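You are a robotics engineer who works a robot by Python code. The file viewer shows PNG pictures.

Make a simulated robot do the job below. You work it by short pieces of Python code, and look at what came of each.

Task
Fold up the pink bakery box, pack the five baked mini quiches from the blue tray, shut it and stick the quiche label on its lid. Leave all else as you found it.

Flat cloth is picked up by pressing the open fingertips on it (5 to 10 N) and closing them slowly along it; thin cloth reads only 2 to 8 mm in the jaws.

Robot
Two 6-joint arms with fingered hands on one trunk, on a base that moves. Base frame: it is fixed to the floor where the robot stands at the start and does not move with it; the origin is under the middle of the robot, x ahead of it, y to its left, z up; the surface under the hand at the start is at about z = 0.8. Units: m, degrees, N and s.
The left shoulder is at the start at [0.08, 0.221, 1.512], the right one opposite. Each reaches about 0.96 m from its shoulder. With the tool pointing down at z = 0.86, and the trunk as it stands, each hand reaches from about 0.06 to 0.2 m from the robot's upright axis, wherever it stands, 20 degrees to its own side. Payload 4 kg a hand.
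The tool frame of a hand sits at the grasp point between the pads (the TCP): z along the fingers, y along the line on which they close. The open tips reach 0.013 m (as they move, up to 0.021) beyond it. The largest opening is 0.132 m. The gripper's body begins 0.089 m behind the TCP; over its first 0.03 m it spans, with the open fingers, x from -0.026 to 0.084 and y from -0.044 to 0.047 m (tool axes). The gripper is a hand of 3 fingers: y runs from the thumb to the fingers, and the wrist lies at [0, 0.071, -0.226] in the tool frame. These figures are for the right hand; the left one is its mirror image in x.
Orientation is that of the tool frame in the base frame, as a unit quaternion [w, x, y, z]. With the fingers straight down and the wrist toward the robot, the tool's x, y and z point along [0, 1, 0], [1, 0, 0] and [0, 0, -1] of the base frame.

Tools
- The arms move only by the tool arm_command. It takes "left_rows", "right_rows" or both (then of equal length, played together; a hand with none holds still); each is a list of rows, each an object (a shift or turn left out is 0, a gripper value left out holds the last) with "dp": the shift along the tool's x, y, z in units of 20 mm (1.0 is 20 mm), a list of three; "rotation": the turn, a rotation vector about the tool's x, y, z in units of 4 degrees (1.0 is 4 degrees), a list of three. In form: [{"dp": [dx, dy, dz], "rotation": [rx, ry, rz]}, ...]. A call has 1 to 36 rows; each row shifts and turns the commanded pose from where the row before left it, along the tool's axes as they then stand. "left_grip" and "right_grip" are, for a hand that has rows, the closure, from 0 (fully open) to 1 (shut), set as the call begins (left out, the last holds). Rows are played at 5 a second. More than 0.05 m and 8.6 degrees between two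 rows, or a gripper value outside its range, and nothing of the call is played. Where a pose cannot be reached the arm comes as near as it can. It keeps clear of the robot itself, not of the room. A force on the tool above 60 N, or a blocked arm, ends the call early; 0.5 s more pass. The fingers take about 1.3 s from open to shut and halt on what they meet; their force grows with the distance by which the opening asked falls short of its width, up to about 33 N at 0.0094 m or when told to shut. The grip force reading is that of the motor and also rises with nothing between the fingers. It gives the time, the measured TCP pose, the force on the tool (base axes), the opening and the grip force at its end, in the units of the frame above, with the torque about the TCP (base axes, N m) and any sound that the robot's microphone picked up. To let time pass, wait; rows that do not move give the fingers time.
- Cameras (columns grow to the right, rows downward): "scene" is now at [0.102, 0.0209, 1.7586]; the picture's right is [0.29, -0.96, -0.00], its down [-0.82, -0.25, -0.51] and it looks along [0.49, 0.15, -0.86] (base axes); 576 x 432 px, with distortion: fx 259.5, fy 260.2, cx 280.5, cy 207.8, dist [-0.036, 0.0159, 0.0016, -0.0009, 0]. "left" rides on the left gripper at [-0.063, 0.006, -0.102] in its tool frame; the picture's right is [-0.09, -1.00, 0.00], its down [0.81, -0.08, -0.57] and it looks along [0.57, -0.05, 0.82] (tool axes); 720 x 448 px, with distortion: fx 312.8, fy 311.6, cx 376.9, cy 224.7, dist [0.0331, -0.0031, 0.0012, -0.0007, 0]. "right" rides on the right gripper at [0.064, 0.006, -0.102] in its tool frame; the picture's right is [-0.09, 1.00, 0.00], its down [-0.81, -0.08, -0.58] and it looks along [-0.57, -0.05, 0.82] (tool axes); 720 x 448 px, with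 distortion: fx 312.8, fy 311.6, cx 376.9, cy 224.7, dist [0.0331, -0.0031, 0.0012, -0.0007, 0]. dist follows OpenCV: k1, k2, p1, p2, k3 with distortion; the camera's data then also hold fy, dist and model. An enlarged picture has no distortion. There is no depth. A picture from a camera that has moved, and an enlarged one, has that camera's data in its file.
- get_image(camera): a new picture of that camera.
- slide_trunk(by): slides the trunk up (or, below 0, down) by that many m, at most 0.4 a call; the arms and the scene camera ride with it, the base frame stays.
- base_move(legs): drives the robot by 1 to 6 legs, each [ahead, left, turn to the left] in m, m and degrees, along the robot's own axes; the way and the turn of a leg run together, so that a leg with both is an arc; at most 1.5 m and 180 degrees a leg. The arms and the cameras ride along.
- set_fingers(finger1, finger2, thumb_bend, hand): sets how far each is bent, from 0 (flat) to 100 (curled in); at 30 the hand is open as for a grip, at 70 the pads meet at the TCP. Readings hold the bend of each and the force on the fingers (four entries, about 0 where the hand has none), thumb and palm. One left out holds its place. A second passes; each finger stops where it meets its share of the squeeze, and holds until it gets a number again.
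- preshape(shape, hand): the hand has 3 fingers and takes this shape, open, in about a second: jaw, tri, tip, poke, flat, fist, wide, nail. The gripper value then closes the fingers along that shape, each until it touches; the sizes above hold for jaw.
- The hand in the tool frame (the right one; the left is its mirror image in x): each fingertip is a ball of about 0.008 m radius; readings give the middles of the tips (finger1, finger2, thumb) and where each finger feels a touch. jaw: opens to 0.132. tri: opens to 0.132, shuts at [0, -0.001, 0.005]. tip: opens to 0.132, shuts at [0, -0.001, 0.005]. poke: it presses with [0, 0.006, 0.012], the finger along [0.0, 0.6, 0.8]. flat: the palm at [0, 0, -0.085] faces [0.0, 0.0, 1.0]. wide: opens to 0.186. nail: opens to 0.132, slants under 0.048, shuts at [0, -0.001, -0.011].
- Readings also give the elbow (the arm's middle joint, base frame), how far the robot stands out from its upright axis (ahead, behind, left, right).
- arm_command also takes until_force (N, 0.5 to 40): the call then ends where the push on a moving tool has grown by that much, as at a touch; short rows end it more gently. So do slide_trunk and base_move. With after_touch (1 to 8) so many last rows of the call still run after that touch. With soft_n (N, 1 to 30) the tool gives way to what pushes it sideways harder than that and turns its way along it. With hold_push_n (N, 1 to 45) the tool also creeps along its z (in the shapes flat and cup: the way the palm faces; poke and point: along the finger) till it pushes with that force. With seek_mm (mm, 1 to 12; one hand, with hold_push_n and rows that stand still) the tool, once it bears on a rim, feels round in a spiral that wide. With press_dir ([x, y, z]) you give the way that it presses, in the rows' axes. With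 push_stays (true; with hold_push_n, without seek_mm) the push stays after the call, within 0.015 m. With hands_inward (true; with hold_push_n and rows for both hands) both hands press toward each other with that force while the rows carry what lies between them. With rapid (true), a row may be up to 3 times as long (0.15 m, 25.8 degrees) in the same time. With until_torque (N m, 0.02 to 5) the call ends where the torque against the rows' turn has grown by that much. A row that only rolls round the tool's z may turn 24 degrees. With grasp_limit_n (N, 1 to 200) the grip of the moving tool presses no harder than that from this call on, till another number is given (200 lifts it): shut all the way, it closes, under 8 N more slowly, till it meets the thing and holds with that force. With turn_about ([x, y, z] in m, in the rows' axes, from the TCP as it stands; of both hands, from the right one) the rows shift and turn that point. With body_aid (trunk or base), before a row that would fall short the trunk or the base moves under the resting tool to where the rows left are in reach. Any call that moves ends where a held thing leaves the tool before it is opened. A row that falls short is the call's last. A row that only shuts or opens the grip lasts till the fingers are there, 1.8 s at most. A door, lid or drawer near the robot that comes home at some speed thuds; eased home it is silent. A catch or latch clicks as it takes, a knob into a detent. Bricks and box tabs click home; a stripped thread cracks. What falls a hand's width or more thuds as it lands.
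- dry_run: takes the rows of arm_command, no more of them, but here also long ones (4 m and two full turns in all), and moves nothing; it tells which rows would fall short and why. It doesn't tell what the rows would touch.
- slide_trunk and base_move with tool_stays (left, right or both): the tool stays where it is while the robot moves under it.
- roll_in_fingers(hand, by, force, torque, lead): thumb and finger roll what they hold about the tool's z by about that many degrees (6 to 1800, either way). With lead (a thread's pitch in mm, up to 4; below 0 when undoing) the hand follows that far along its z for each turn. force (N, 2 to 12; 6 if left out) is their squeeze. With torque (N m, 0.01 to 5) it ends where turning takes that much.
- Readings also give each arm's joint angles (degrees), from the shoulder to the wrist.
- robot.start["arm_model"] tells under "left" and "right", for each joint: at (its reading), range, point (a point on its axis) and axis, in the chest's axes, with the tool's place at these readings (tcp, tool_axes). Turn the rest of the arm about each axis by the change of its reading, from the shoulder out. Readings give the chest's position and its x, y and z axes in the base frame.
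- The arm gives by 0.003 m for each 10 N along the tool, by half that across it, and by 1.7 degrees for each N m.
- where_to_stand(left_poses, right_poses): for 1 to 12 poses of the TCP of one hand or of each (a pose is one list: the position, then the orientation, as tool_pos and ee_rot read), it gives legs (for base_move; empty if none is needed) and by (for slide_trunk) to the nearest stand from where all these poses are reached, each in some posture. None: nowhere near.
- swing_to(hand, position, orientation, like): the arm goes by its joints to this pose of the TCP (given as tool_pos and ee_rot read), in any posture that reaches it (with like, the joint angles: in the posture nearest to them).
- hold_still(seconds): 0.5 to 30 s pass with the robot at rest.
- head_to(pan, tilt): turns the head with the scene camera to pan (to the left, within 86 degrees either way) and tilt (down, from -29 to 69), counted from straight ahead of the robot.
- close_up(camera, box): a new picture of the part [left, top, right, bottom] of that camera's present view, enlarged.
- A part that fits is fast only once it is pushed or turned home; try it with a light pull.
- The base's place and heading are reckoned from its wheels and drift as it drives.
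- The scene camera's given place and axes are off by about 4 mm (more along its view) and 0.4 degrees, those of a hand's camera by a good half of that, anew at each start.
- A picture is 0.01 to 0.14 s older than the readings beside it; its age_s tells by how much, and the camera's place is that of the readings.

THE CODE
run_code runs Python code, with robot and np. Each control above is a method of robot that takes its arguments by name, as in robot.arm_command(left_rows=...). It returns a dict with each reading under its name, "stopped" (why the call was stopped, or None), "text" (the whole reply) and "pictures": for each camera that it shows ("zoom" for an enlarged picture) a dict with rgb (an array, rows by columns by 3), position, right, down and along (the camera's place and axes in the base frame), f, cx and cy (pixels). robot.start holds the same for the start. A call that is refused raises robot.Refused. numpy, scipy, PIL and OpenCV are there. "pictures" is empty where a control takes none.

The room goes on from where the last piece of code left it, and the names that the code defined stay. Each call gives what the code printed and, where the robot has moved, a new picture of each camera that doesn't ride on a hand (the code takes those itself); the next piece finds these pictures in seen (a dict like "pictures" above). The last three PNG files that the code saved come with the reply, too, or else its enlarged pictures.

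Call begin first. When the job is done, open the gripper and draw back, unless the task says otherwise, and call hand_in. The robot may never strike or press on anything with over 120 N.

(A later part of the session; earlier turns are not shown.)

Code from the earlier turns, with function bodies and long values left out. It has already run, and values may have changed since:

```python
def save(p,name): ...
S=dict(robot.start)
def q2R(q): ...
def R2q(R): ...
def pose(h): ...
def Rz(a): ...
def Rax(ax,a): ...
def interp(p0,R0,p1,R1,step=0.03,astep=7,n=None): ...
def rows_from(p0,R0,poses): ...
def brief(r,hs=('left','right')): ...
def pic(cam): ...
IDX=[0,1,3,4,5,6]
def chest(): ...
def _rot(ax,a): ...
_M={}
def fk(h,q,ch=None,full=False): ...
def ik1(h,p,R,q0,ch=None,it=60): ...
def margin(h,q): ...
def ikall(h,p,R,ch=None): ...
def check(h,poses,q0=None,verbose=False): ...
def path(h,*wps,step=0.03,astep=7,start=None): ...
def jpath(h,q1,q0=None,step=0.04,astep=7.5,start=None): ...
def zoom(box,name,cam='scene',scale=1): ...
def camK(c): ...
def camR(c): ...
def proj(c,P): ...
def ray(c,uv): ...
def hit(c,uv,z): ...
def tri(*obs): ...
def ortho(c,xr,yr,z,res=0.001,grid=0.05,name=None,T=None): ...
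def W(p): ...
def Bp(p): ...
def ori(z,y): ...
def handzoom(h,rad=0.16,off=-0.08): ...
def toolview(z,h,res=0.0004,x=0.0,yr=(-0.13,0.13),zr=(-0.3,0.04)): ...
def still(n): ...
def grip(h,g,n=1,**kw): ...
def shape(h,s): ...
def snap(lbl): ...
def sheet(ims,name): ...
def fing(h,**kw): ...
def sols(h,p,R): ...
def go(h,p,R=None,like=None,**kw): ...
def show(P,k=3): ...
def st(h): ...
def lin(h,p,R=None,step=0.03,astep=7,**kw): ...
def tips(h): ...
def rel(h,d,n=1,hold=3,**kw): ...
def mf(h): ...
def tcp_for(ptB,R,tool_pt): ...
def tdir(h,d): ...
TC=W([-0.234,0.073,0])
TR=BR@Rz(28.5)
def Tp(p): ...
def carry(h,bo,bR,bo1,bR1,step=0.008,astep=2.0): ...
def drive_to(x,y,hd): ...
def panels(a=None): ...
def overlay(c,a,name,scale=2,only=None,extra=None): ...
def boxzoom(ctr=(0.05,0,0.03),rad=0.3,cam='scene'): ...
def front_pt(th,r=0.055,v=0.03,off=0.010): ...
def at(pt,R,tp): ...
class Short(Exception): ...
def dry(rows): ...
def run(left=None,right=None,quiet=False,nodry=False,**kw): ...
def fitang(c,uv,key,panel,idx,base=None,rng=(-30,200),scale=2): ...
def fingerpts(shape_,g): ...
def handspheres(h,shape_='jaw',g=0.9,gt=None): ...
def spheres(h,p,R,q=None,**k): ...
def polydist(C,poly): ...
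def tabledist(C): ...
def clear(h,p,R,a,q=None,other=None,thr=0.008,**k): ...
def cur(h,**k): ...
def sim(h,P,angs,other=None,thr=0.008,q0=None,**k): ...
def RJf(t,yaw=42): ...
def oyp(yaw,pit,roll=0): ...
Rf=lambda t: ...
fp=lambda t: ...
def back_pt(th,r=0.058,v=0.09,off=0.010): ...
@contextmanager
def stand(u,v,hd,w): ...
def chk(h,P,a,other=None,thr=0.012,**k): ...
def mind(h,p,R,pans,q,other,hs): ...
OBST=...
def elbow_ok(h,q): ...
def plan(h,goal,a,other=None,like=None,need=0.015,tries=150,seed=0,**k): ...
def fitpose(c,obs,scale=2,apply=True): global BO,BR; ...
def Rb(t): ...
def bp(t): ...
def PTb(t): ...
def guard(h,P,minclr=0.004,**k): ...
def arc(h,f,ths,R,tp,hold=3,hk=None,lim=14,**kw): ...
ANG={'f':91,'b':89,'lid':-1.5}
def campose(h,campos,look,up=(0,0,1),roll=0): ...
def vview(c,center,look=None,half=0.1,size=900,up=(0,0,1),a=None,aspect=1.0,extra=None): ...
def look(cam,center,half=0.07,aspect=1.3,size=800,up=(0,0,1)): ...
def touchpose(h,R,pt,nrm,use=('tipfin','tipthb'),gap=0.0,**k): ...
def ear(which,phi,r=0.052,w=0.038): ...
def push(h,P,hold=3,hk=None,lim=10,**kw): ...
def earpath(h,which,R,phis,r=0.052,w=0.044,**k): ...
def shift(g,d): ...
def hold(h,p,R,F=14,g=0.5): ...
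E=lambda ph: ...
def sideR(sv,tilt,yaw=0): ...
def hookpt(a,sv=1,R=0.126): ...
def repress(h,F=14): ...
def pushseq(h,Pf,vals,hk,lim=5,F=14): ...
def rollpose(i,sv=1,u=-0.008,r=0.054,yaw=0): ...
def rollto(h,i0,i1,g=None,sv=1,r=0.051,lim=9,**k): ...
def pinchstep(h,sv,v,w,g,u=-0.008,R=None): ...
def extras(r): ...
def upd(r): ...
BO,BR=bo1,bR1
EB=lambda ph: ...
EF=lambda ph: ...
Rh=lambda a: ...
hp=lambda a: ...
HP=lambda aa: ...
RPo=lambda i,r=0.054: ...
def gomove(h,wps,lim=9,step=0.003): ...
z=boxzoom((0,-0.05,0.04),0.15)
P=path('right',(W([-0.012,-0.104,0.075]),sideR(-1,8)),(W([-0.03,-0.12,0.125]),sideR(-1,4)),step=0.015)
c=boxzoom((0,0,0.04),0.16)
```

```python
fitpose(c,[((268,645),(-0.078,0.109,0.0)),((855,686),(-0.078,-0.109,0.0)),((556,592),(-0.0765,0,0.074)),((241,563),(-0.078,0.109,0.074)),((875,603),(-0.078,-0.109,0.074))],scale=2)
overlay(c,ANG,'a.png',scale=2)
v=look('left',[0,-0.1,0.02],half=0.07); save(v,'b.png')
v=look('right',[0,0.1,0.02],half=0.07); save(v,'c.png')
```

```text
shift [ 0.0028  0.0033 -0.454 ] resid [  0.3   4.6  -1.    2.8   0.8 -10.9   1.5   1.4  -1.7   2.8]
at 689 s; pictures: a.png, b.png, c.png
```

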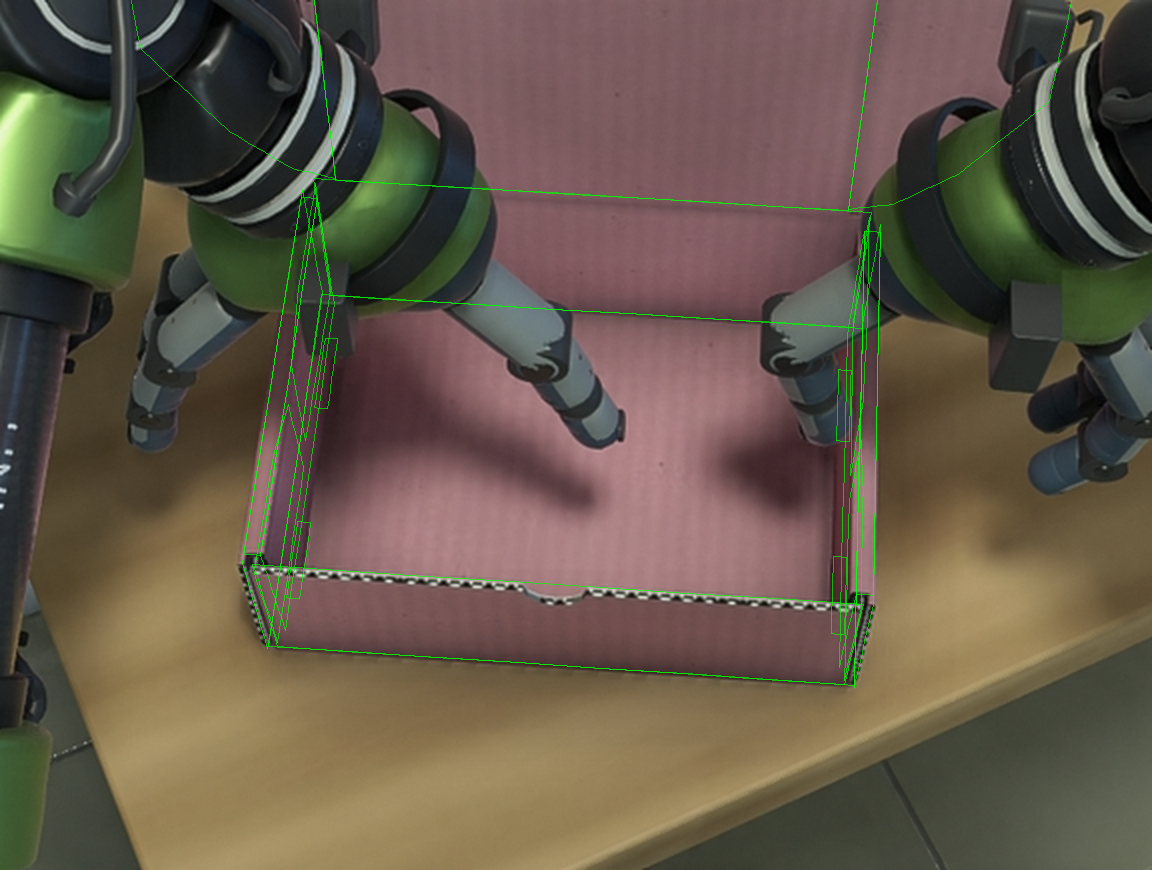

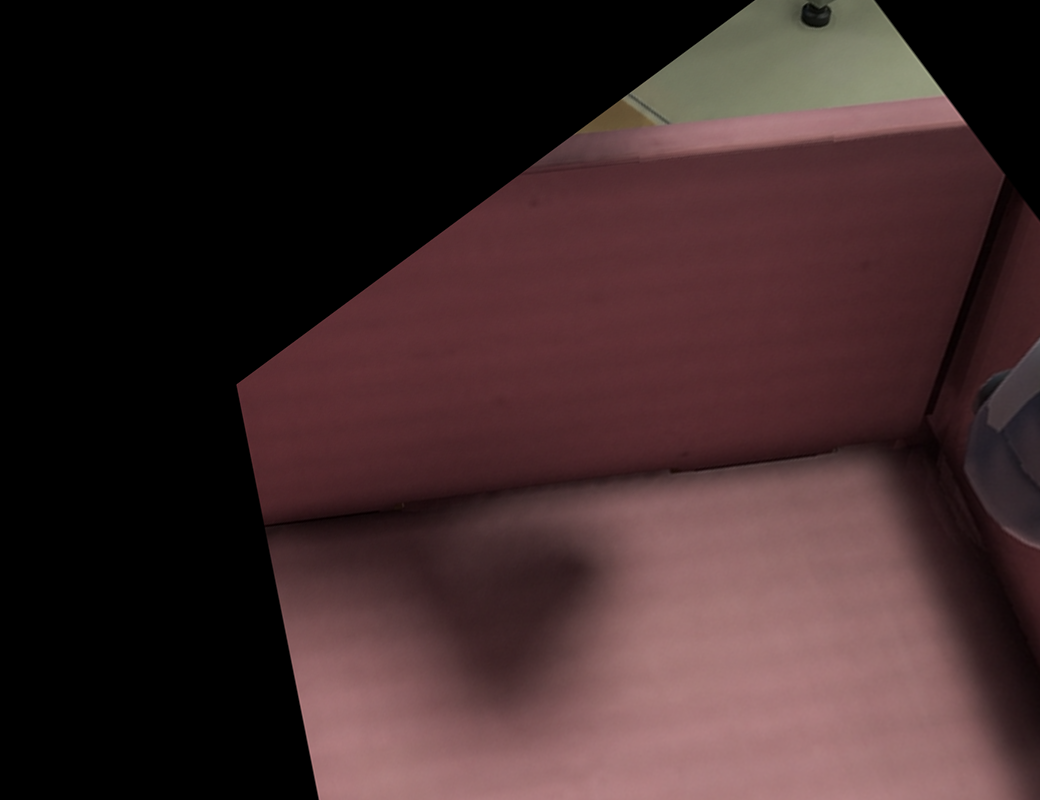

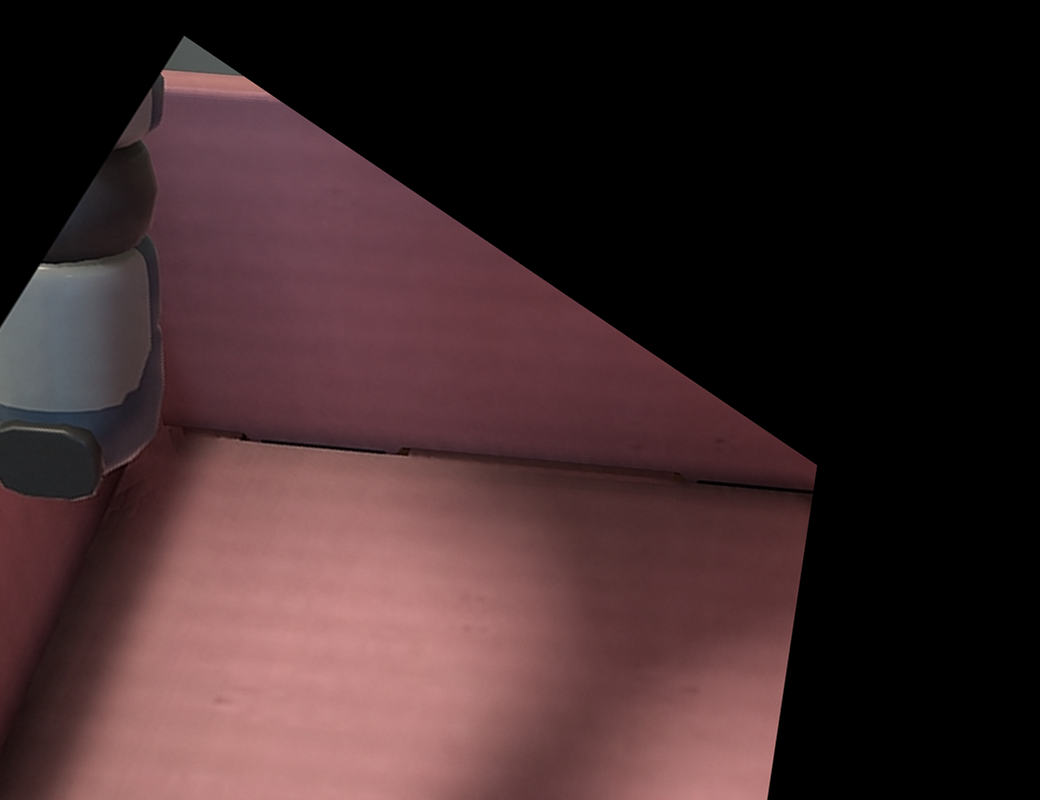

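```python
print({k:S[k] for k in S if any(w in k for w in('stands','chest','trunk','robot x','head'))})
print(OBST)
for g in (0.45,0.5,0.58,0.9): print(g,np.round(fingerpts('jaw',g),4).tolist())
print('BO',BO,'heading',np.degrees(np.arctan2(BR[1,0],BR[0,0])))
zq=zoom([350,135,435,205],'a.png',scale=2)
zl=zoom([395,105,460,160],'b.png',scale=2)
zs=zoom([315,40,420,140],'c.png',scale=2)
```

```text
{'trunk travel left (down, up)': [-0.642, 0.198], 'robot x, y, heading': [0.0549, 0.7717, -14.5], 'stands out': [0.598, 0.29, 0.308, 0.296], 'chest position': [0.0594, 0.7714, 1.3894], 'chest axes': [[0.9681, -0.2504, -0.0022], [0.2504, 0.9682, 0.0003], [0.0021, -0.0009, 1.0]], 'head pan, tilt': [-4.9, 60.0]}
[(array([ 0.39, -1.6 ,  0.  ]), array([ 0.62, -0.52,  0.34])), (array([ 0.32, -0.62,  0.  ]), array([ 0.4 , -0.53,  0.11])), (array([ 0.04, -0.8 ,  0.  ]), array([ 0.25, -0.58,  0.03])), (array([ 0.1, -1. ,  0. ]), array([ 0.29, -0.84,  0.1 ]))]
0.45 [[[0.03, -0.091], [0.0563, -0.0462], [0.053, -0.0124], [0.0443, 0.005]], [[-0.03, -0.091], [-0.0591, -0.0471], [-0.0518, -0.018], [-0.0453, 0.004]]]
0.5 [[[0.03, -0.091], [0.056, -0.046], [0.051, -0.012], [0.041, 0.005]], [[-0.03, -0.091], [-0.059, -0.047], [-0.05, -0.018], [-0.042, 0.004]]]
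0.58 [[[0.03, -0.091], [0.0534, -0.045], [0.0466, -0.0114], [0.0352, 0.0048]], [[-0.03, -0.091], [-0.0562, -0.046], [-0.0454, -0.0178], [-0.036, 0.0038]]]
0.9 [[[0.03, -0.091], [0.043, -0.041], [0.029, -0.009], [0.012, 0.004]], [[-0.03, -0.091], [-0.045, -0.042], [-0.027, -0.017], [-0.012, 0.003]]]
BO [0.5616 0.6086 0.8   ] heading -23.515264069811867
at 689 s; pictures: a.png, b.png, c.png
```

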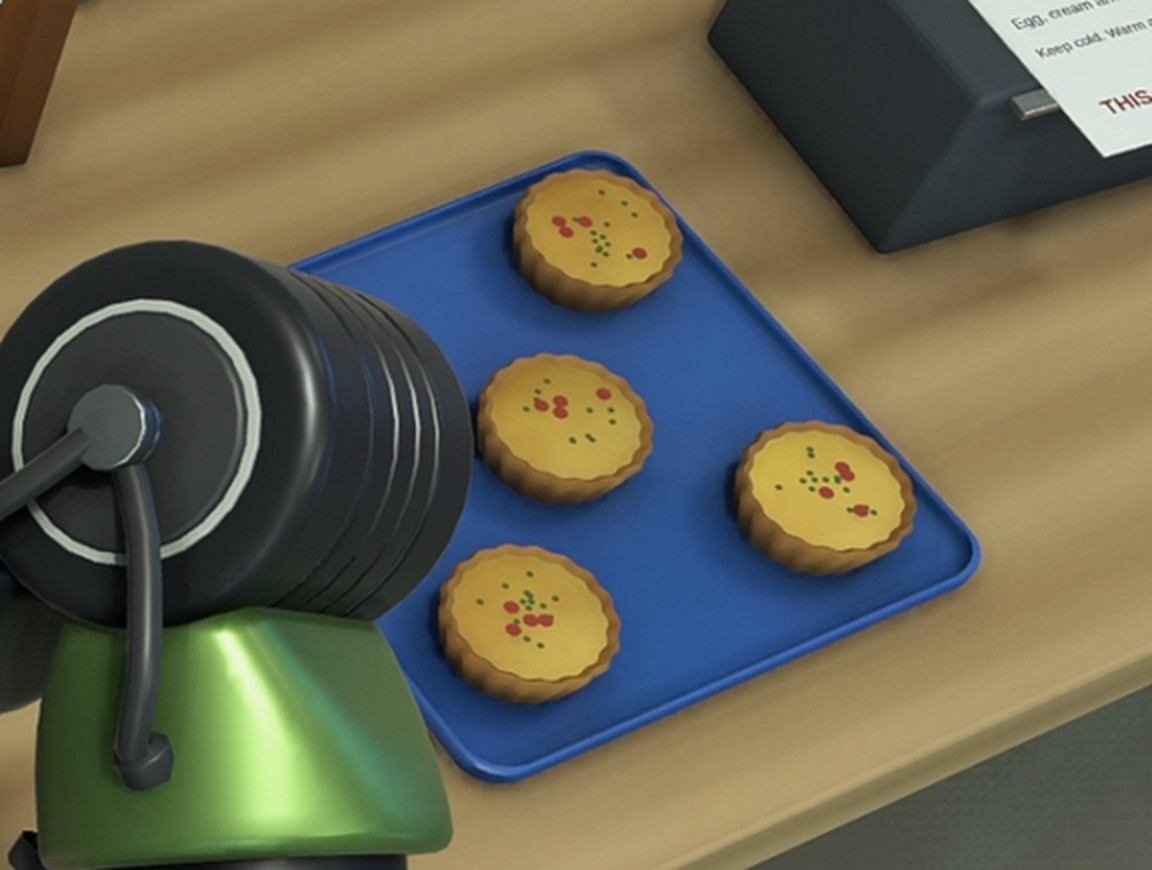

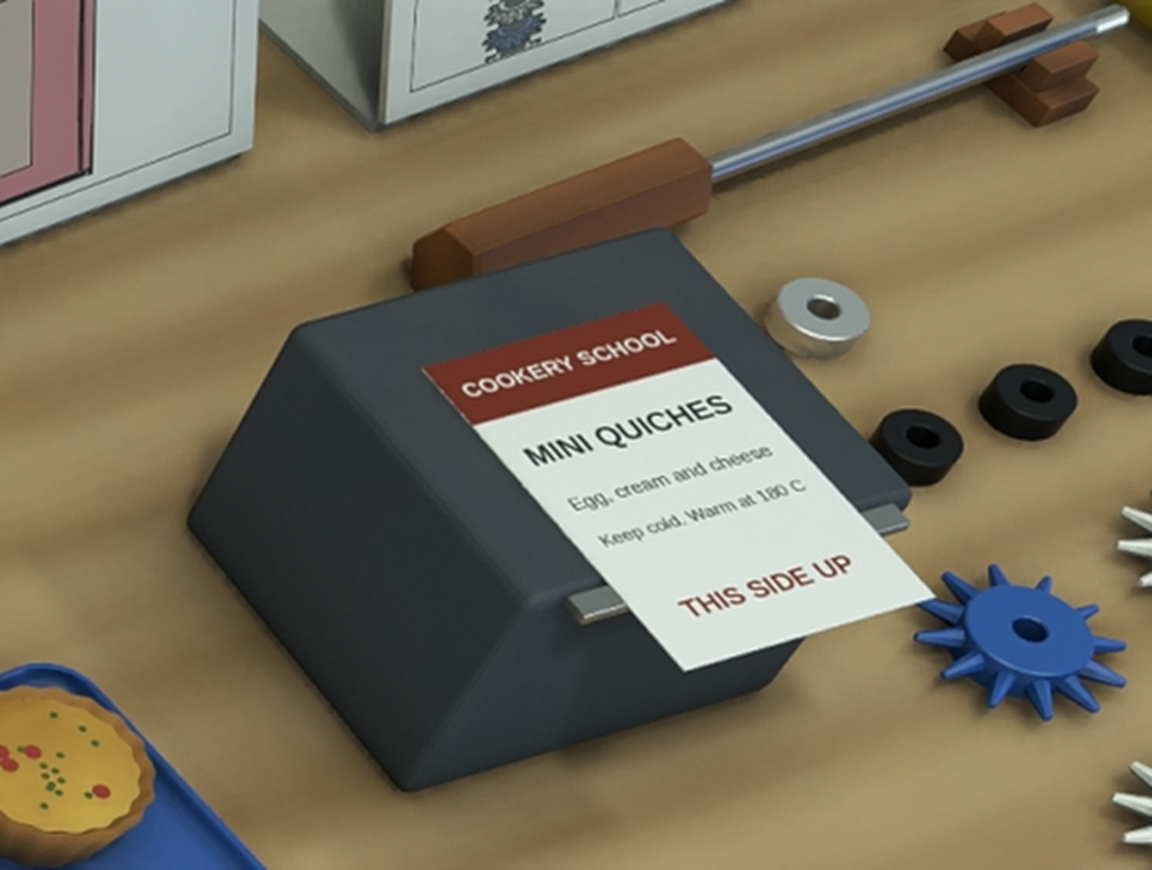

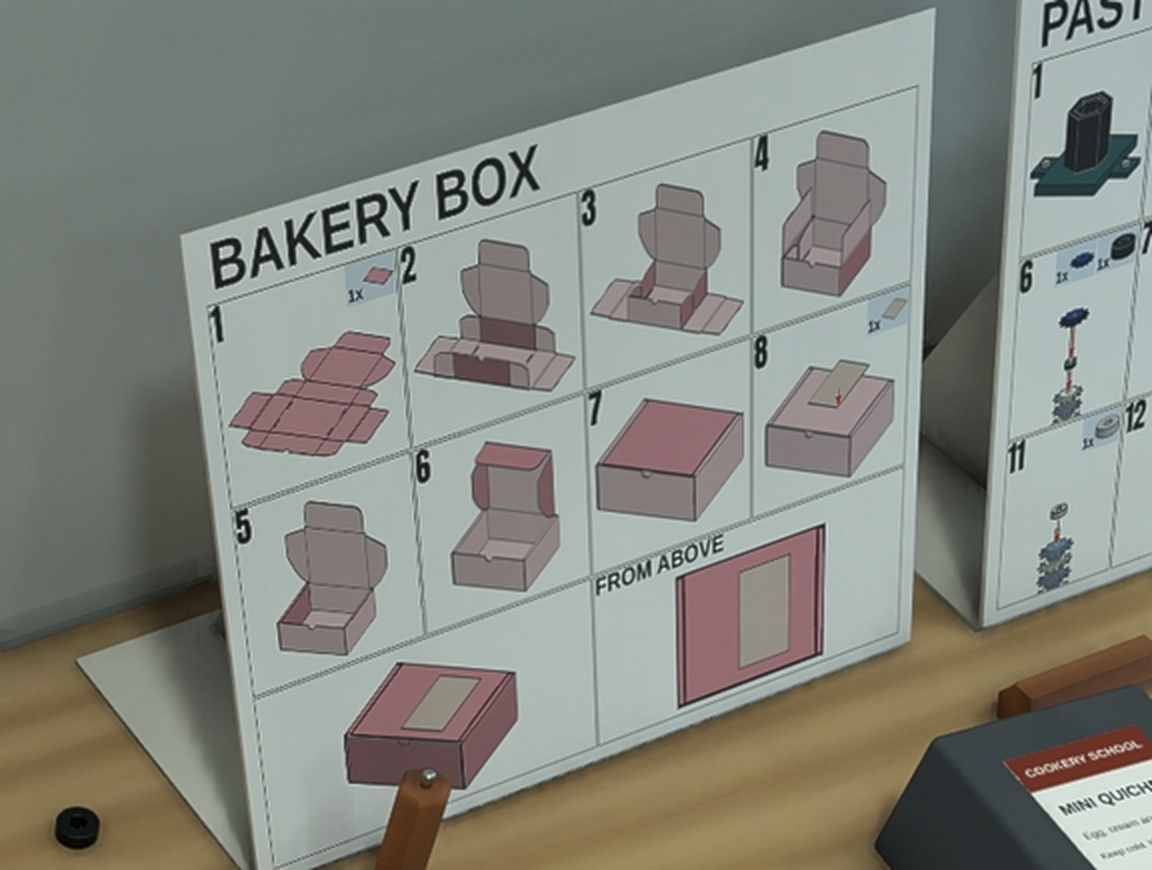

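```python
print(IDX,_M['right']['rng'])
QB=[np.array([x,y,0.812]) for x,y in[(0.672,0.176),(0.686,0.058),(0.618,0.111),(0.555,0.164),(0.566,0.048)]]
print([Bp(q) for q in QB])
def downR(yaw,lean=0,side=0):
    "tool down; y heading yaw in box frame (-90: y=-v); lean>0 tips the hand about tool y so the camera side rises (right hand)"
    R=ori([0,0,-1],[np.cos(np.radians(yaw)),np.sin(np.radians(yaw)),0])
    return R@Rax([0,1,0],lean)@Rax([1,0,0],side)
for l in(-10,10): print(l,BR.T@downR(-90,l))
poses=[(W([0.042,0.025,0.017]),downR(-90,10)),(W([0.042,-0.025,0.017]),downR(-90,10)),(W([-0.024,0.025,0.13]),downR(-90,10)),(W([0.0,0.0,0.13]),downR(-180,0)),(W([0.0,0.0,0.017]),downR(-180,0))]
poses+=[(QB[1],downR(-66,10)),(QB[1]+[0,0,0.12],downR(-66,10)),(QB[3]+[0,0,0.12],downR(-66,10)),(QB[2],downR(-150,0))]
for (u,v,hd,w) in [(-0.42,-0.25,15,0.6),(-0.42,-0.25,0,0.6),(-0.38,-0.3,20,0.65),(-0.38,-0.3,20,0.55),(-0.45,-0.2,10,0.6)]:
    with stand(u,v,hd,w):
        print((u,v,hd,w),'T',np.round((W([u,v,0])-TC)@TR,2))
        for p,R in poses: print('    ',[np.round(s[IDX]).astype(int).tolist() for s in ikall('right',p,R)])
```

```text
[0, 1, 3, 4, 5, 6] [[-107.  107.]
 [ -66.  124.]
 [   0.    0.]
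 [   2.  147.]
 [-164.  164.]
 [-115.  115.]
 [-172.  172.]]
[array([ 0.2738, -0.3526,  0.012 ]), array([ 0.3337, -0.4552,  0.012 ]), array([ 0.2502, -0.4338,  0.012 ]), array([ 0.1713, -0.4103,  0.012 ]), array([ 0.2277, -0.5123,  0.012 ])]
-10 [[ 0.9848  0.     -0.1736]
 [ 0.     -1.     -0.    ]
 [-0.1736  0.     -0.9848]]
10 [[ 0.9848  0.      0.1736]
 [ 0.     -1.      0.    ]
 [ 0.1736  0.     -0.9848]]
(-0.42, -0.25, 15, 0.6) T [-0.35 -0.22  0.  ]
     [[-39, 18, 76, 19, -57, 135], [-39, 18, 76, -161, 57, -45]]
     [[-35, 11, 85, 21, -60, 132], [-35, 11, 85, -159, 60, -48]]
     [[-45, 15, 99, 12, -75, 148]]
     [[-49, 20, 92, -35, -92, -124], [-49, 20, 92, 145, 91, 56]]
     [[-49, 18, 76, -36, -77, -113], [-49, 18, 76, 144, 77, 67]]
     []
     [[23, 42, 55, 40, -109, 64], [23, 42, 55, -140, 109, -116]]
     []
     [[18, 15, 79, 23, -61, 142], [18, 15, 79, -157, 61, -38]]
(-0.42, -0.25, 0, 0.6) T [-0.35 -0.22  0.  ]
     [[-51, 28, 60, 22, -53, 129], [-51, 28, 60, -158, 53, -51]]
     [[-47, 21, 71, 24, -58, 127], [-47, 21, 71, -156, 58, -53]]
     [[-57, 22, 88, 15, -72, 143]]
     [[-60, 28, 80, -34, -86, -124], [-60, 28, 80, 146, 86, 56]]
     [[-60, 27, 62, -36, -71, -114], [-60, 27, 62, 144, 71, 66]]
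     []
     [[5, 60, 21, 39, -95, 55], [5, 60, 21, -141, 95, -125]]
     [[2, 22, 89, 44, -115, 78], [2, 22, 89, -136, 115, -102]]
     [[0, 25, 65, 23, -56, 143], [0, 25, 65, -157, 56, -37]]
(-0.38, -0.3, 20, 0.65) T [-0.34 -0.28  0.  ]
     [[-42, 19, 65, 15, -46, 141]]
     [[-39, 12, 76, 17, -50, 138], [-39, 12, 76, -163, 50, -42]]
     [[-49, 14, 91, 7, -65, 155]]
     [[-51, 21, 83, -37, -89, -113], [-51, 21, 83, 143, 89, 67]]
     [[-51, 22, 62, -39, -74, -101], [-51, 22, 62, 141, 74, 79]]
     [[25, 34, 40, 39, -89, 51], [25, 34, 40, -141, 89, -129]]
     [[25, 30, 68, 41, -108, 66], [25, 30, 68, -139, 108, -114]]
     [[21, 4, 105, 44, -113, 78], [21, 4, 105, -136, 113, -102]]
     [[18, 7, 82, 22, -54, 144], [18, 7, 82, -158, 54, -36]]
(-0.38, -0.3, 20, 0.55) T [-0.34 -0.28  0.  ]
     [[-42, 18, 83, 12, -62, 146]]
     [[-39, 12, 93, 14, -66, 144]]
     [[-49, 19, 102, 6, -81, 156]]
     [[-51, 25, 94, -38, -101, -122], [-51, 25, 94, 142, 101, 58]]
     [[-51, 20, 81, -37, -87, -111], [-51, 20, 81, 143, 87, 69]]
     [[25, 30, 65, 40, -105, 64], [25, 30, 65, -140, 105, -116]]
     []
     []
     [[18, 7, 98, 19, -70, 151], [18, 7, 98, -161, 70, -29]]
(-0.45, -0.2, 10, 0.6) T [-0.35 -0.16  0.  ]
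     [[-37, 18, 76, 24, -59, 127], [-37, 18, 76, -156, 59, -53]]
     [[-32, 12, 84, 26, -63, 124], [-32, 12, 84, -154, 63, -56]]
     [[-43, 14, 101, 17, -77, 141], [-43, 14, 101, -163, 77, -39]]
     [[-47, 19, 94, -32, -88, -130], [-47, 19, 94, 148, 88, 50]]
     [[-47, 16, 79, -34, -73, -120], [-47, 16, 79, 146, 73, 60]]
     []
     [[21, 63, 15, 37, -95, 49], [21, 63, 15, -143, 96, -131]]
     []
     [[17, 24, 66, 27, -59, 136], [17, 24, 66, -153, 59, -44]]
at 689 s; pictures: none, as the robot has not moved
```

```python
r=upd(robot.slide_trunk(by=0.08)); print(r['stopped']); st('left'); st('right')
def chestp(p):
    return np.array(S['chest axes'])@(np.array(p)-np.array(S['chest position']))
for h,q in(('left',[15,-15,0,125,-138,90,-70]),('left',[20,-10,0,120,0,-80,60]),('right',[-5,-15,0,125,0,-80,-60]),('right',[10,-15,0,125,0,-90,-60]),('right',[10,-20,0,130,0,-90,-60])):
    p,R,pts,_=fk(h,q,None,True); print(h,q,'chest',chestp(p),'z',p[2],'B',Bp(p),'toolz',BR.T@R[:,2],'y',BR.T@R[:,1],'elbow',chestp(pts[2]))
poses=[(W([0.042,0.025,0.017]),downR(90,-10)),(W([0.042,-0.025,0.017]),downR(90,-10)),(W([-0.024,0.025,0.13]),downR(90,-10)),(W([0.0,0.0,0.13]),downR(180,0)),(W([0.0,0.0,0.017]),downR(180,0))]
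poses+=[(QB[1],downR(114,-10)),(QB[1]+[0,0,0.12],downR(114,-10)),(QB[3]+[0,0,0.12],downR(114,-10)),(QB[2],downR(204,0))]
for (u,v,hd,w) in [(-0.38,-0.3,20,0.62),(-0.4,-0.27,20,0.6)]:
    with stand(u,v,hd,w):
        print((u,v,hd,w),'T',np.round((W([u,v,0])-TC)@TR,2),W([u,v,0]))
        for p,R in poses: print('    ',[np.round(s[IDX]).astype(int).tolist() for s in ikall('right',p,R)])
```

```text
None
left B [-0.0329  0.0666  0.1961] z [ 0.002   0.0004 -1.    ] y [-0.0078  1.      0.0004] F [ 1.0766  0.0322 -0.5   ] w 0.1317 J [-14.5, 13.3, 0.0, 101.6, -138.7, 105.2, -69.4] ff [0.0, 0.0, 0.0, 0.0, 0.1, 0.0]
right B [-0.0335 -0.1246  0.2054] z [ 0.0011  0.0718 -0.9974] y [ 0.0074 -0.9974 -0.0717] F [-0.6699  0.0357 -0.4   ] w 0.0588 J [2.2, 3.8, 0.0, 114.5, -134.2, 105.5, -65.5] ff [0.0, 0.0, 0.0, 0.1, 0.0, 0.0]
left [15, -15, 0, 125, -138, 90, -70] chest [ 0.4064  0.2231 -0.5057] z 0.9630751182320659 B [-0.1586  0.2326  0.1631] toolz [ 0.1424 -0.0056 -0.9898] y [-0.6164  0.7819 -0.0931] elbow [ 0.0174  0.2045 -0.3717]
left [20, -10, 0, 120, 0, -80, 60] chest [ 0.4767  0.4497 -0.4586] z 1.0101049096656975 B [-0.1245  0.4674  0.2101] toolz [ 0.3088  0.8083 -0.5013] y [-0.3137  0.5842  0.7485] elbow [ 0.0496  0.2106 -0.3754]
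right [-5, -15, 0, 125, 0, -80, -60] chest [ 0.4899 -0.1063 -0.455 ] z 1.0135037348823976 B [-0.0243 -0.0797  0.2135] toolz [ 0.5075  0.7008 -0.5012] y [-0.1515  0.6453  0.7487] elbow [ 0.0155 -0.2269 -0.3719]
right [10, -15, 0, 125, 0, -90, -60] chest [ 0.4751 -0.212  -0.4784] z 0.9901263013284076 B [-0.0225 -0.1864  0.1901] toolz [ 0.5743  0.5475 -0.6086] y [0.1506 0.6601 0.736 ] elbow [ 0.0162 -0.2111 -0.3719]
right [10, -20, 0, 130, 0, -90, -60] chest [ 0.4433 -0.2064 -0.4718] z 0.9967725141790382 B [-0.0547 -0.1858  0.1968] toolz [ 0.5743  0.5475 -0.6086] y [0.1506 0.6601 0.736 ] elbow [-0.0155 -0.2055 -0.3653]
(-0.38, -0.3, 20, 0.62) T [-0.34 -0.28  0.  ] [0.0935 0.4851 0.8   ]
     []
     [[-46, 36, 44, -24, -113, -23], [-46, 36, 44, 156, 113, 157]]
     []
     [[-51, 21, 87, -37, -92, -116], [-51, 21, 87, 143, 92, 64]]
     [[-51, 21, 69, -38, -78, -104], [-51, 21, 69, 142, 78, 76]]
     [[11, 21, 67, -38, -71, -95], [11, 21, 67, 142, 71, 85]]
     [[11, 21, 87, -36, -87, -107], [11, 21, 87, 144, 87, 73]]
     [[0, -1, 115, -40, -99, -103], [0, -1, 115, 140, 99, 77]]
     [[17, 6, 88, 16, -57, 154], [17, 6, 88, -164, 57, -26]]
(-0.4, -0.27, 20, 0.6) T [-0.34 -0.25  0.  ] [0.0871 0.5206 0.8   ]
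     [[-45, 42, 36, -25, -111, -23], [-45, 42, 36, 155, 111, 157]]
     []
     []
     [[-48, 19, 94, -37, -94, -121], [-48, 19, 94, 143, 94, 59]]
     [[-48, 17, 78, -37, -80, -110], [-48, 17, 78, 143, 80, 70]]
     [[15, 23, 67, -37, -71, -99], [15, 23, 67, 143, 71, 81]]
     [[15, 24, 85, -35, -86, -110], [15, 24, 85, 145, 86, 70]]
     [[6, 2, 116, -38, -98, -109], [6, 2, 116, 142, 98, 71]]
     [[21, 9, 88, 18, -61, 151], [21, 9, 88, -162, 61, -29]]
at 690 s; pictures: scene
```

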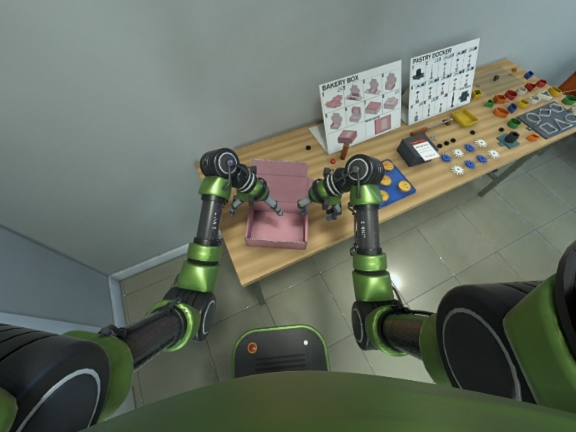

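```python
poses=[(W([0.042,0.025,0.017]),downR(-90,8)),(W([0.042,-0.025,0.017]),downR(-90,8)),(W([-0.024,0.025,0.14]),downR(-90,8)),(W([0.0,0.0,0.14]),downR(180,0)),(W([0.0,0.0,0.017]),downR(180,0))]
poses+=[(QB[1],downR(-150,8)),(QB[1]+[0,0,0.13],downR(-150,8)),(QB[3]+[0,0,0.13],downR(-150,8)),(QB[3]+[0,0,0.13],downR(-105,8)),(QB[4],downR(-195,8)),(QB[0],downR(-195,8))]
def T2B(x,y): return Bp(TC+TR@np.array([x,y,0]))
for (x,y,hd,w) in [(-0.35,-0.6,29,0.62),(-0.35,-0.55,29,0.6),(-0.36,-0.6,20,0.6)]:
    u,v,_=T2B(x,y)
    with stand(u,v,hd,w):
        print((x,y,hd,w),W([u,v,0]))
        for p,R in poses: print('    ',[np.round(s[IDX]).astype(int).tolist() for s in ikall('left',p,R)])
```

```text
(-0.35, -0.6, 29, 0.62) [0.1143 0.1672 0.8   ]
     [[18, 6, 88, -24, -61, -129], [18, 6, 88, 156, 61, 51]]
     [[13, 0, 95, -27, -64, -124], [13, 0, 95, 153, 64, 56]]
     [[26, 2, 113, -17, -79, -144], [26, 2, 113, 163, 79, 36]]
     [[31, 7, 108, 34, -92, 128], [31, 7, 108, -146, 92, -52]]
     [[31, 4, 91, 35, -76, 117], [31, 4, 91, -145, 76, -63]]
     [[-41, 27, 57, -26, -52, -125], [-41, 27, 57, 154, 52, 55]]
     [[-41, 27, 79, -21, -72, -135], [-41, 27, 79, 159, 72, 45]]
     [[-39, 2, 114, -19, -80, -140], [-39, 2, 114, 161, 80, 40]]
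     [[-45, 8, 107, -41, -104, -100], [-45, 8, 107, 139, 104, 80]]
     []
     [[-23, 17, 72, 24, -56, 155], [-23, 17, 72, -156, 56, -25]]
(-0.35, -0.55, 29, 0.6) [0.1093 0.217  0.8   ]
     [[12, 4, 94, -27, -67, -124], [12, 4, 94, 153, 67, 56]]
     [[6, -1, 99, -30, -71, -119], [6, -1, 99, 150, 71, 61]]
     [[18, 1, 119, -21, -84, -139], [18, 1, 119, 159, 84, 41]]
     [[25, 5, 115, 31, -93, 135], [25, 5, 115, -149, 93, -45]]
     [[25, 1, 98, 32, -75, 125], [25, 1, 98, -148, 75, -55]]
     [[-44, 34, 50, -29, -53, -120], [-44, 34, 50, 151, 53, 60]]
     [[-44, 33, 73, -23, -73, -131], [-44, 33, 73, 157, 73, 49]]
     [[-44, 8, 111, -22, -84, -136], [-44, 8, 111, 158, 84, 44]]
     [[-50, 14, 102, -43, -108, -98], [-50, 14, 102, 137, 108, 82]]
     []
     [[-28, 21, 70, 20, -55, 161], [-28, 21, 70, -160, 55, -19]]
(-0.36, -0.6, 20, 0.6) [0.1043 0.1663 0.8   ]
     [[30, 3, 95, -22, -63, -134], [30, 3, 95, 158, 63, 46]]
     [[25, -2, 101, -24, -66, -129], [25, -2, 101, 156, 66, 51]]
     [[38, 2, 118, -15, -81, -148]]
     [[44, 6, 113, 35, -97, 128], [44, 6, 113, -145, 97, -52]]
     [[44, 2, 96, 36, -81, 116], [44, 2, 96, -144, 81, -64]]
     [[-32, 21, 70, -24, -58, -128], [-32, 21, 70, 156, 58, 52]]
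     [[-32, 23, 88, -21, -77, -137], [-32, 23, 88, 159, 77, 43]]
     [[-30, -1, 121, -20, -84, -141], [-30, -1, 121, 160, 84, 39]]
     [[-37, 5, 114, -43, -108, -103], [-37, 5, 114, 137, 108, 77]]
     []
     [[-14, 13, 82, 23, -61, 156], [-14, 13, 82, -157, 61, -23]]
at 690 s; pictures: none, as the robot has not moved
```

```python
qR=[8,-22,0,128,-134,100,-65]
P=plan('right',qR,ANG,cur('left',g=0.0),g=0.55); run(right=P,quiet=True); st('right')
qL=[22,-15,0,122,-138,95,-70]
P=plan('left',qL,ANG,cur('right',g=0.55),g=0.0); run(left=P,quiet=True); st('left')
```

```text
plan right try 0 rows 5 q1 [   8.  -22.  128. -134.  100.  -65.] end clearance 0.128
right B [-0.1971 -0.1583  0.1474] z [-0.1366  0.0998 -0.9856] y [-0.1721 -0.9822 -0.0756] F [-0.2072 -0.5264 -0.1   ] w 0.0588 J [7.3, -21.9, 0.0, 127.8, -134.1, 99.6, -64.8] ff [0.1, 0.0, 0.0, 0.0, 0.0, 0.1]
plan left try 0 rows 8 q1 [  22.  -15.  122. -138.   95.  -70.] end clearance 0.123
left B [-0.1904  0.2626  0.1372] z [ 0.0322 -0.0458 -0.9984] y [-0.6763  0.7345 -0.0555] F [ 0.   0.  -0.6] w 0.1317 J [22.3, -15.0, 0.0, 121.6, -137.6, 94.9, -70.2] ff [0.1, 0.0, 0.1, 0.1, 0.1, 0.0]
at 694 s; pictures: scene
```

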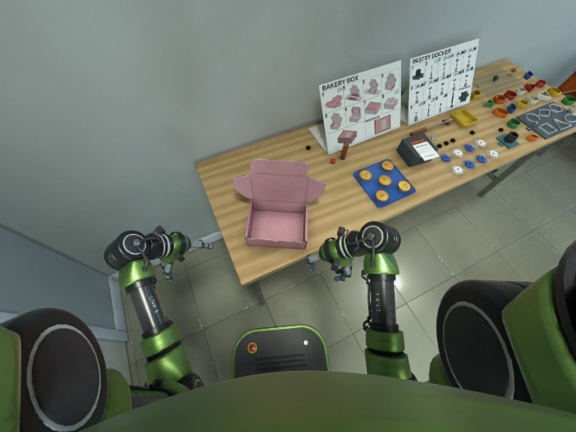

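```python
qa=np.array(S['left_joint angles'],float)
qm=np.array([25,-18,0,126,-138,0,-70.]); qm2=np.array([25,-18,0,126,-22,0,-135.]); qb=np.array([22,-22,0,128,-22,-75,-135.])
for x,y in((qa,qb),):
    for t in np.linspace(0,1,9):
        q=x+(y-x)*t; p,R=fk('left',q); print(np.round(q),Bp(p),clear('left',p,R,ANG,q,cur('right',g=0.55),0.1,g=0.0))
P=plan('left',qb,ANG,cur('right',g=0.55),g=0.0,need=0.06); run(left=P,quiet=True); st('left')
```

```text
[  22.  -15.    0.  122. -138.   95.  -70.] [-0.1935  0.2606  0.1392] 
[  22.  -16.    0.  122. -123.   74.  -78.] [-0.1028  0.2578  0.1899] 
[  22.  -17.    0.  123. -109.   52.  -86.] [-0.0466  0.2834  0.262 ] 
[ 22. -18.   0. 124. -94.  31. -94.] [-0.0312  0.3369  0.3224] 
[  22.  -18.    0.  125.  -80.   10. -103.] [-0.0507  0.4023  0.3445] 
[  22.  -19.    0.  126.  -65.  -11. -111.] [-0.0921  0.4536  0.3189] 
[  22.  -20.    0.  126.  -51.  -33. -119.] [-0.1426  0.4665  0.2574] 
[  22.  -21.    0.  127.  -36.  -54. -127.] [-0.1947  0.4299  0.1875] 
[  22.  -22.    0.  128.  -22.  -75. -135.] [-0.2477  0.3514  0.1399] 
plan left try 0 rows 29 q1 [  22.  -22.  128.  -22.  -75. -135.] end clearance 0.205
left B [-0.2432  0.3548  0.1384] z [ 0.0821 -0.0627 -0.9946] y [-0.2778 -0.9599  0.0375] F [-0.1834 -0.0798  0.4   ] w 0.1317 J [22.2, -21.8, 0.0, 127.9, -22.0, -74.8, -135.4] ff [0.1, 0.0, 0.1, 0.0, 0.0, 0.1]
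at 700 s; pictures: scene
```

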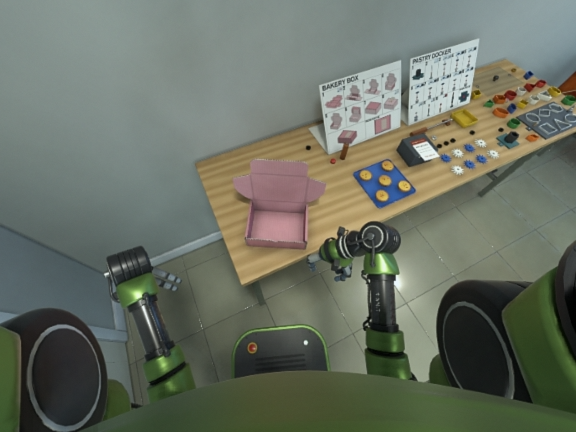

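```python
x0,y0,h0=S['robot x, y, heading']; wch=S['chest position'][2]-0.8
hB=np.degrees(np.arctan2(BR[1,0],BR[0,0]))
pans=[p for n,(T,p) in panels(ANG).items() if not n.startswith('slot')]
def drivecheck(x1,y1,h1,gl=0.0,gr=0.55,A=None):
    x0,y0,h0=S['robot x, y, heading']; wch=S['chest position'][2]-0.8; hB=np.degrees(np.arctan2(BR[1,0],BR[0,0]))
    pans=[p for n,(T,p) in panels(A or ANG).items() if not n.startswith('slot')]
    seq=[(x0,y0,h0+(h1-h0)*t) for t in np.linspace(0,1,4)]+[(x0+(x1-x0)*t,y0+(y1-y0)*t,h1) for t in np.linspace(0,1,12)]
    out=[]
    for x,y,h in seq:
        u,v,_=Bp([x+0.004,y,0.8])
        with stand(u,v,h-hB,wch):
            out.append([round(mind(a,*fk(a,S[a+'_joint angles']),pans,np.array(S[a+'_joint angles'],float),None,handspheres(a,g=g)),3) for a,g in(('left',gl),('right',gr))])
    print(np.array(out).T); return np.min(out)
d=drivecheck(0.10,0.166,-3.5)
if d>0.04:
    r=drive_to(0.10,0.166,-3.5)
    r=upd(robot.head_to(pan=18,tilt=60))
```

```text
[[0.206 0.226 0.246 0.266 0.266 0.22  0.179 0.148 0.132 0.123 0.102 0.08  0.061 0.051 0.051 0.062]
 [0.129 0.125 0.119 0.108 0.108 0.101 0.094 0.114 0.151 0.151 0.152 0.151 0.148 0.149 0.15  0.151]]
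[[0, 0, 11.0], [0.081992979805089, -0.6018169582711027, 0]] None [0.0931, 0.1755, -4.1]
at 706 s; pictures: scene
```

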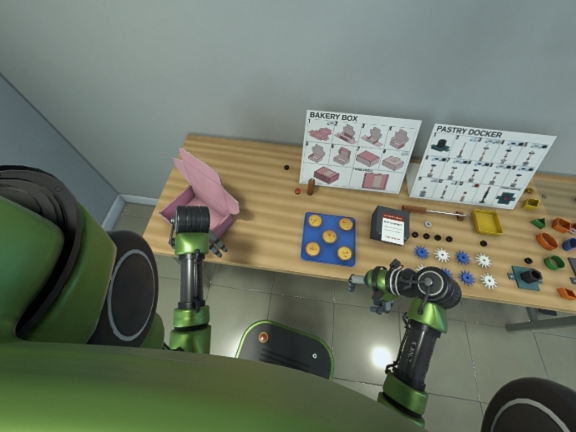

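```python
zt=robot.close_up(camera='scene',box=[285,203,373,269])['pictures']['zoom']
ortho(zt,(0.49,0.75),(-0.02,0.24),0.822,res=0.0003,grid=0.02,name='a.png')
P=plan('right',[25,-22,0,130,-134,100,-65],ANG,cur('left',g=0.0),g=0.55); run(right=P,quiet=True)
P=plan('left',(np.array([0.55,0.30,0.99]),downR(-125,8)),ANG,cur('right',g=0.55),g=0.0,need=0.04); run(left=P,quiet=True); st('left')
r=upd(robot.slide_trunk(by=-0.05)); st('left')
cb=boxzoom((0,0,0.09),0.22); overlay(cb,ANG,'b.png',scale=2)
save(pic('left'),'c.png')
```

```text
plan right try 0 rows 3 q1 [  25.  -22.  130. -134.  100.  -65.] end clearance 0.165
plan left try 15 rows 10 q1 [ -15.   -9.  125.  -25.  -85. -132.] end clearance 0.077
left B [ 0.1146 -0.2888  0.1903] z [ 0.1058 -0.083  -0.9909] y [-0.5763 -0.8172  0.0069] F [-0.5901 -0.1477 -0.5   ] w 0.1317 J [-15.6, -8.6, 0.0, 125.8, -25.6, -85.2, -131.7] ff [0.0, 0.1, 0.0, 0.1, 0.1, 0.0]
left B [ 0.1139 -0.2902  0.1415] z [ 0.1079 -0.0831 -0.9907] y [-0.5748 -0.8183  0.006 ] F [-1.2718 -0.3353 -0.4   ] w 0.1317 J [-15.6, -8.8, 0.0, 125.7, -25.6, -85.0, -131.5] ff [0.1, 0.0, 0.0, 0.0, 0.0, 0.0]
at 711 s; pictures: scene, a.png, b.png, c.png
```

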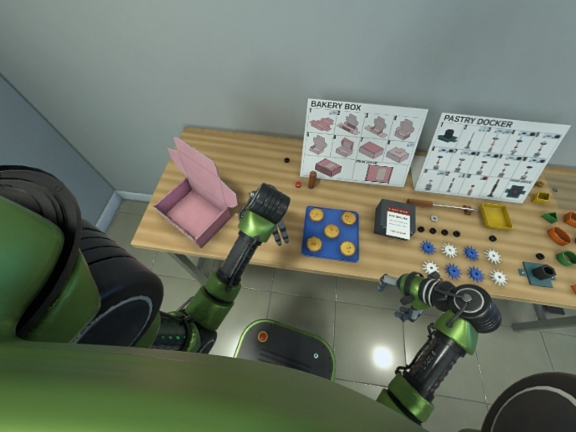

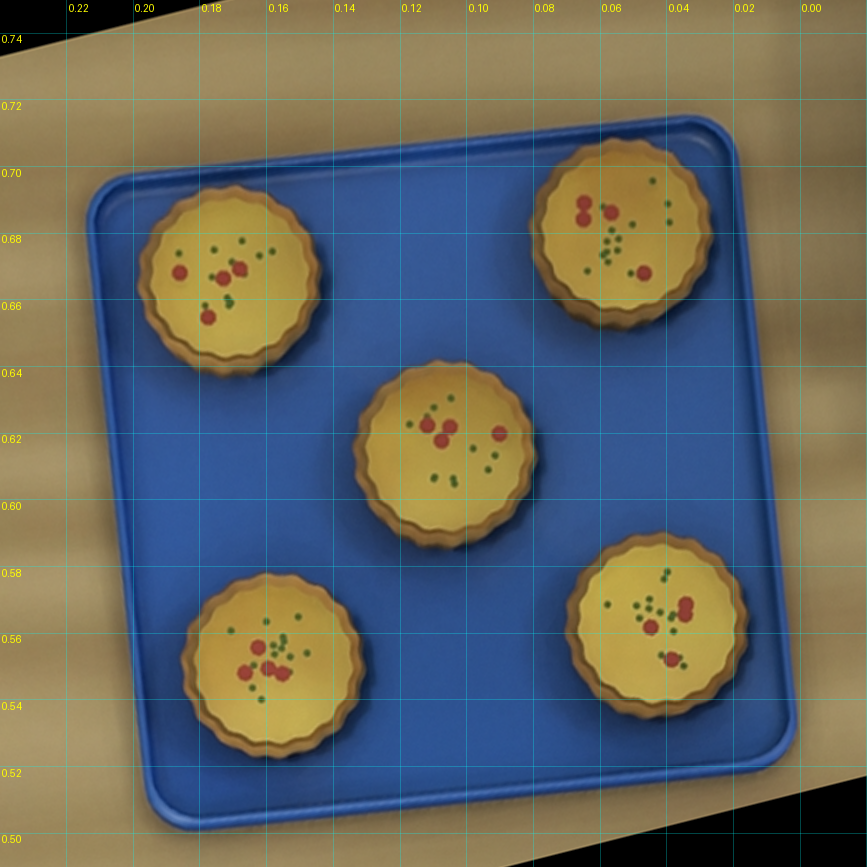

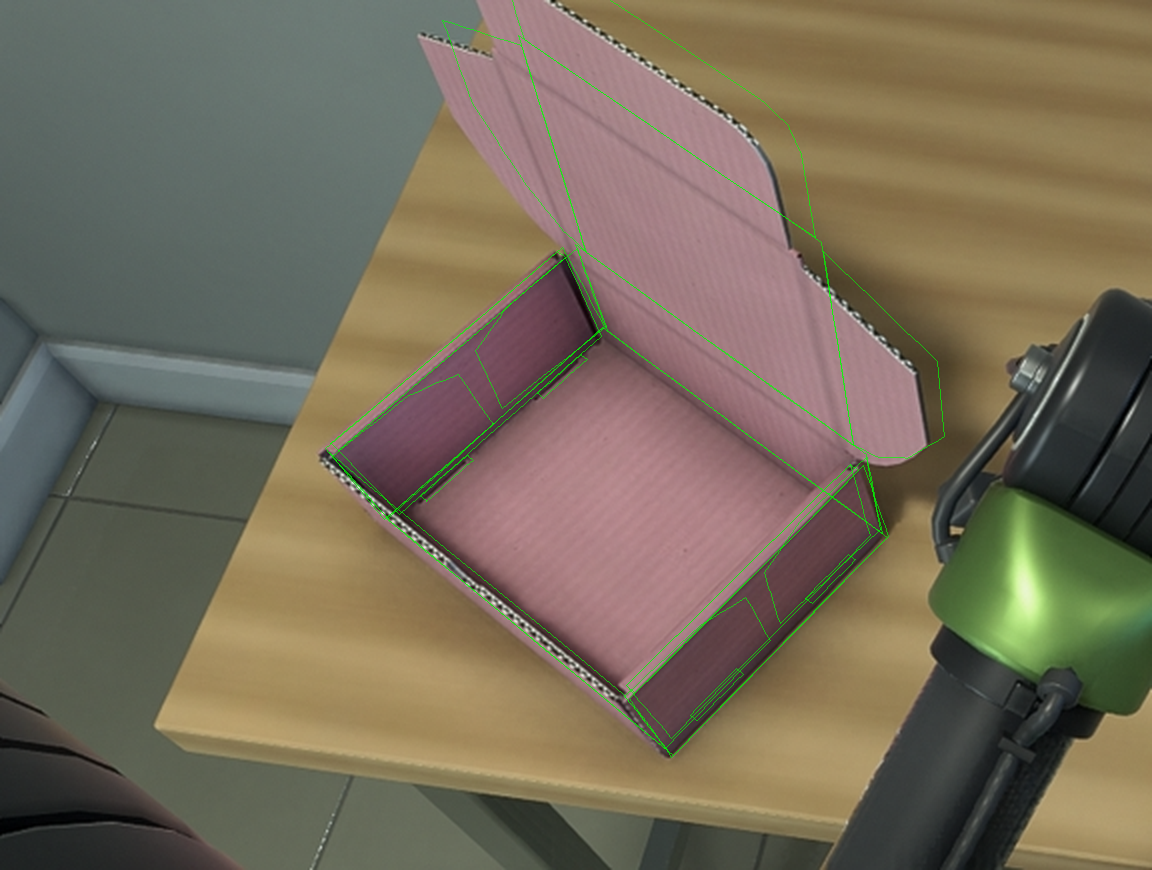

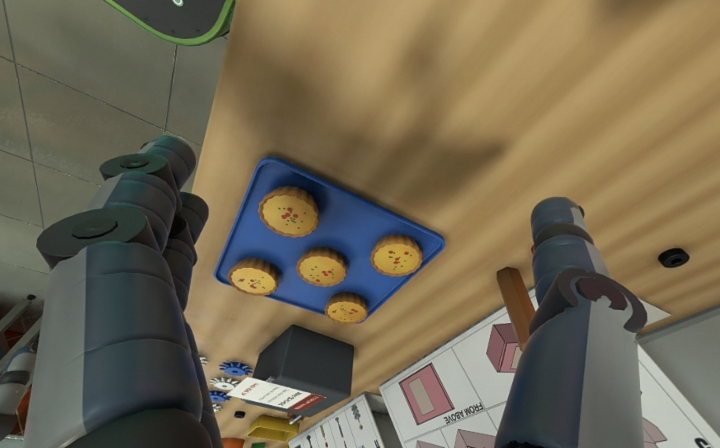

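```python
fitpose(cb,[((670,757),(-0.078,-0.110,0.0)),((886,537),(0.078,-0.110,0.0)),((320,457),(-0.078,0.109,0.074)),((627,703),(-0.078,-0.109,0.074)),((560,252),(0.078,0.109,0.075)),((866,466),(0.078,-0.109,0.075))],scale=2)
ANG['b']=89.5
print(fitang(cb,(420,36),'lid','dL',4,ANG),fitang(cb,(916,371),'lid','dR',4,ANG))
ANG['lid']=fitang(cb,(916,371),'lid','dR',4,ANG)[1]
overlay(cb,ANG,'a.png',scale=2)
zh=robot.close_up(camera='left',box=[205,145,460,335])['pictures']['zoom']
ortho(zh,(0.49,0.75),(-0.02,0.24),0.822,res=0.0003,grid=0.02,name='b.png')
v=look('left',Bp([0.55,0.158,0.81]),half=0.045); save(v,'c.png')
```

```text
shift [-0.002   0.0003  0.4358] resid [ 2.6  4.1  1.2  1.6  1.9 -3.   1.6 -1.4 -2.4 -1.9 -5.1  0.6]
(np.float64(0.8548960197715949), np.float64(-4.5)) (np.float64(2.859285760036313), np.float64(-5.0))
at 711 s; pictures: a.png, b.png, c.png
```

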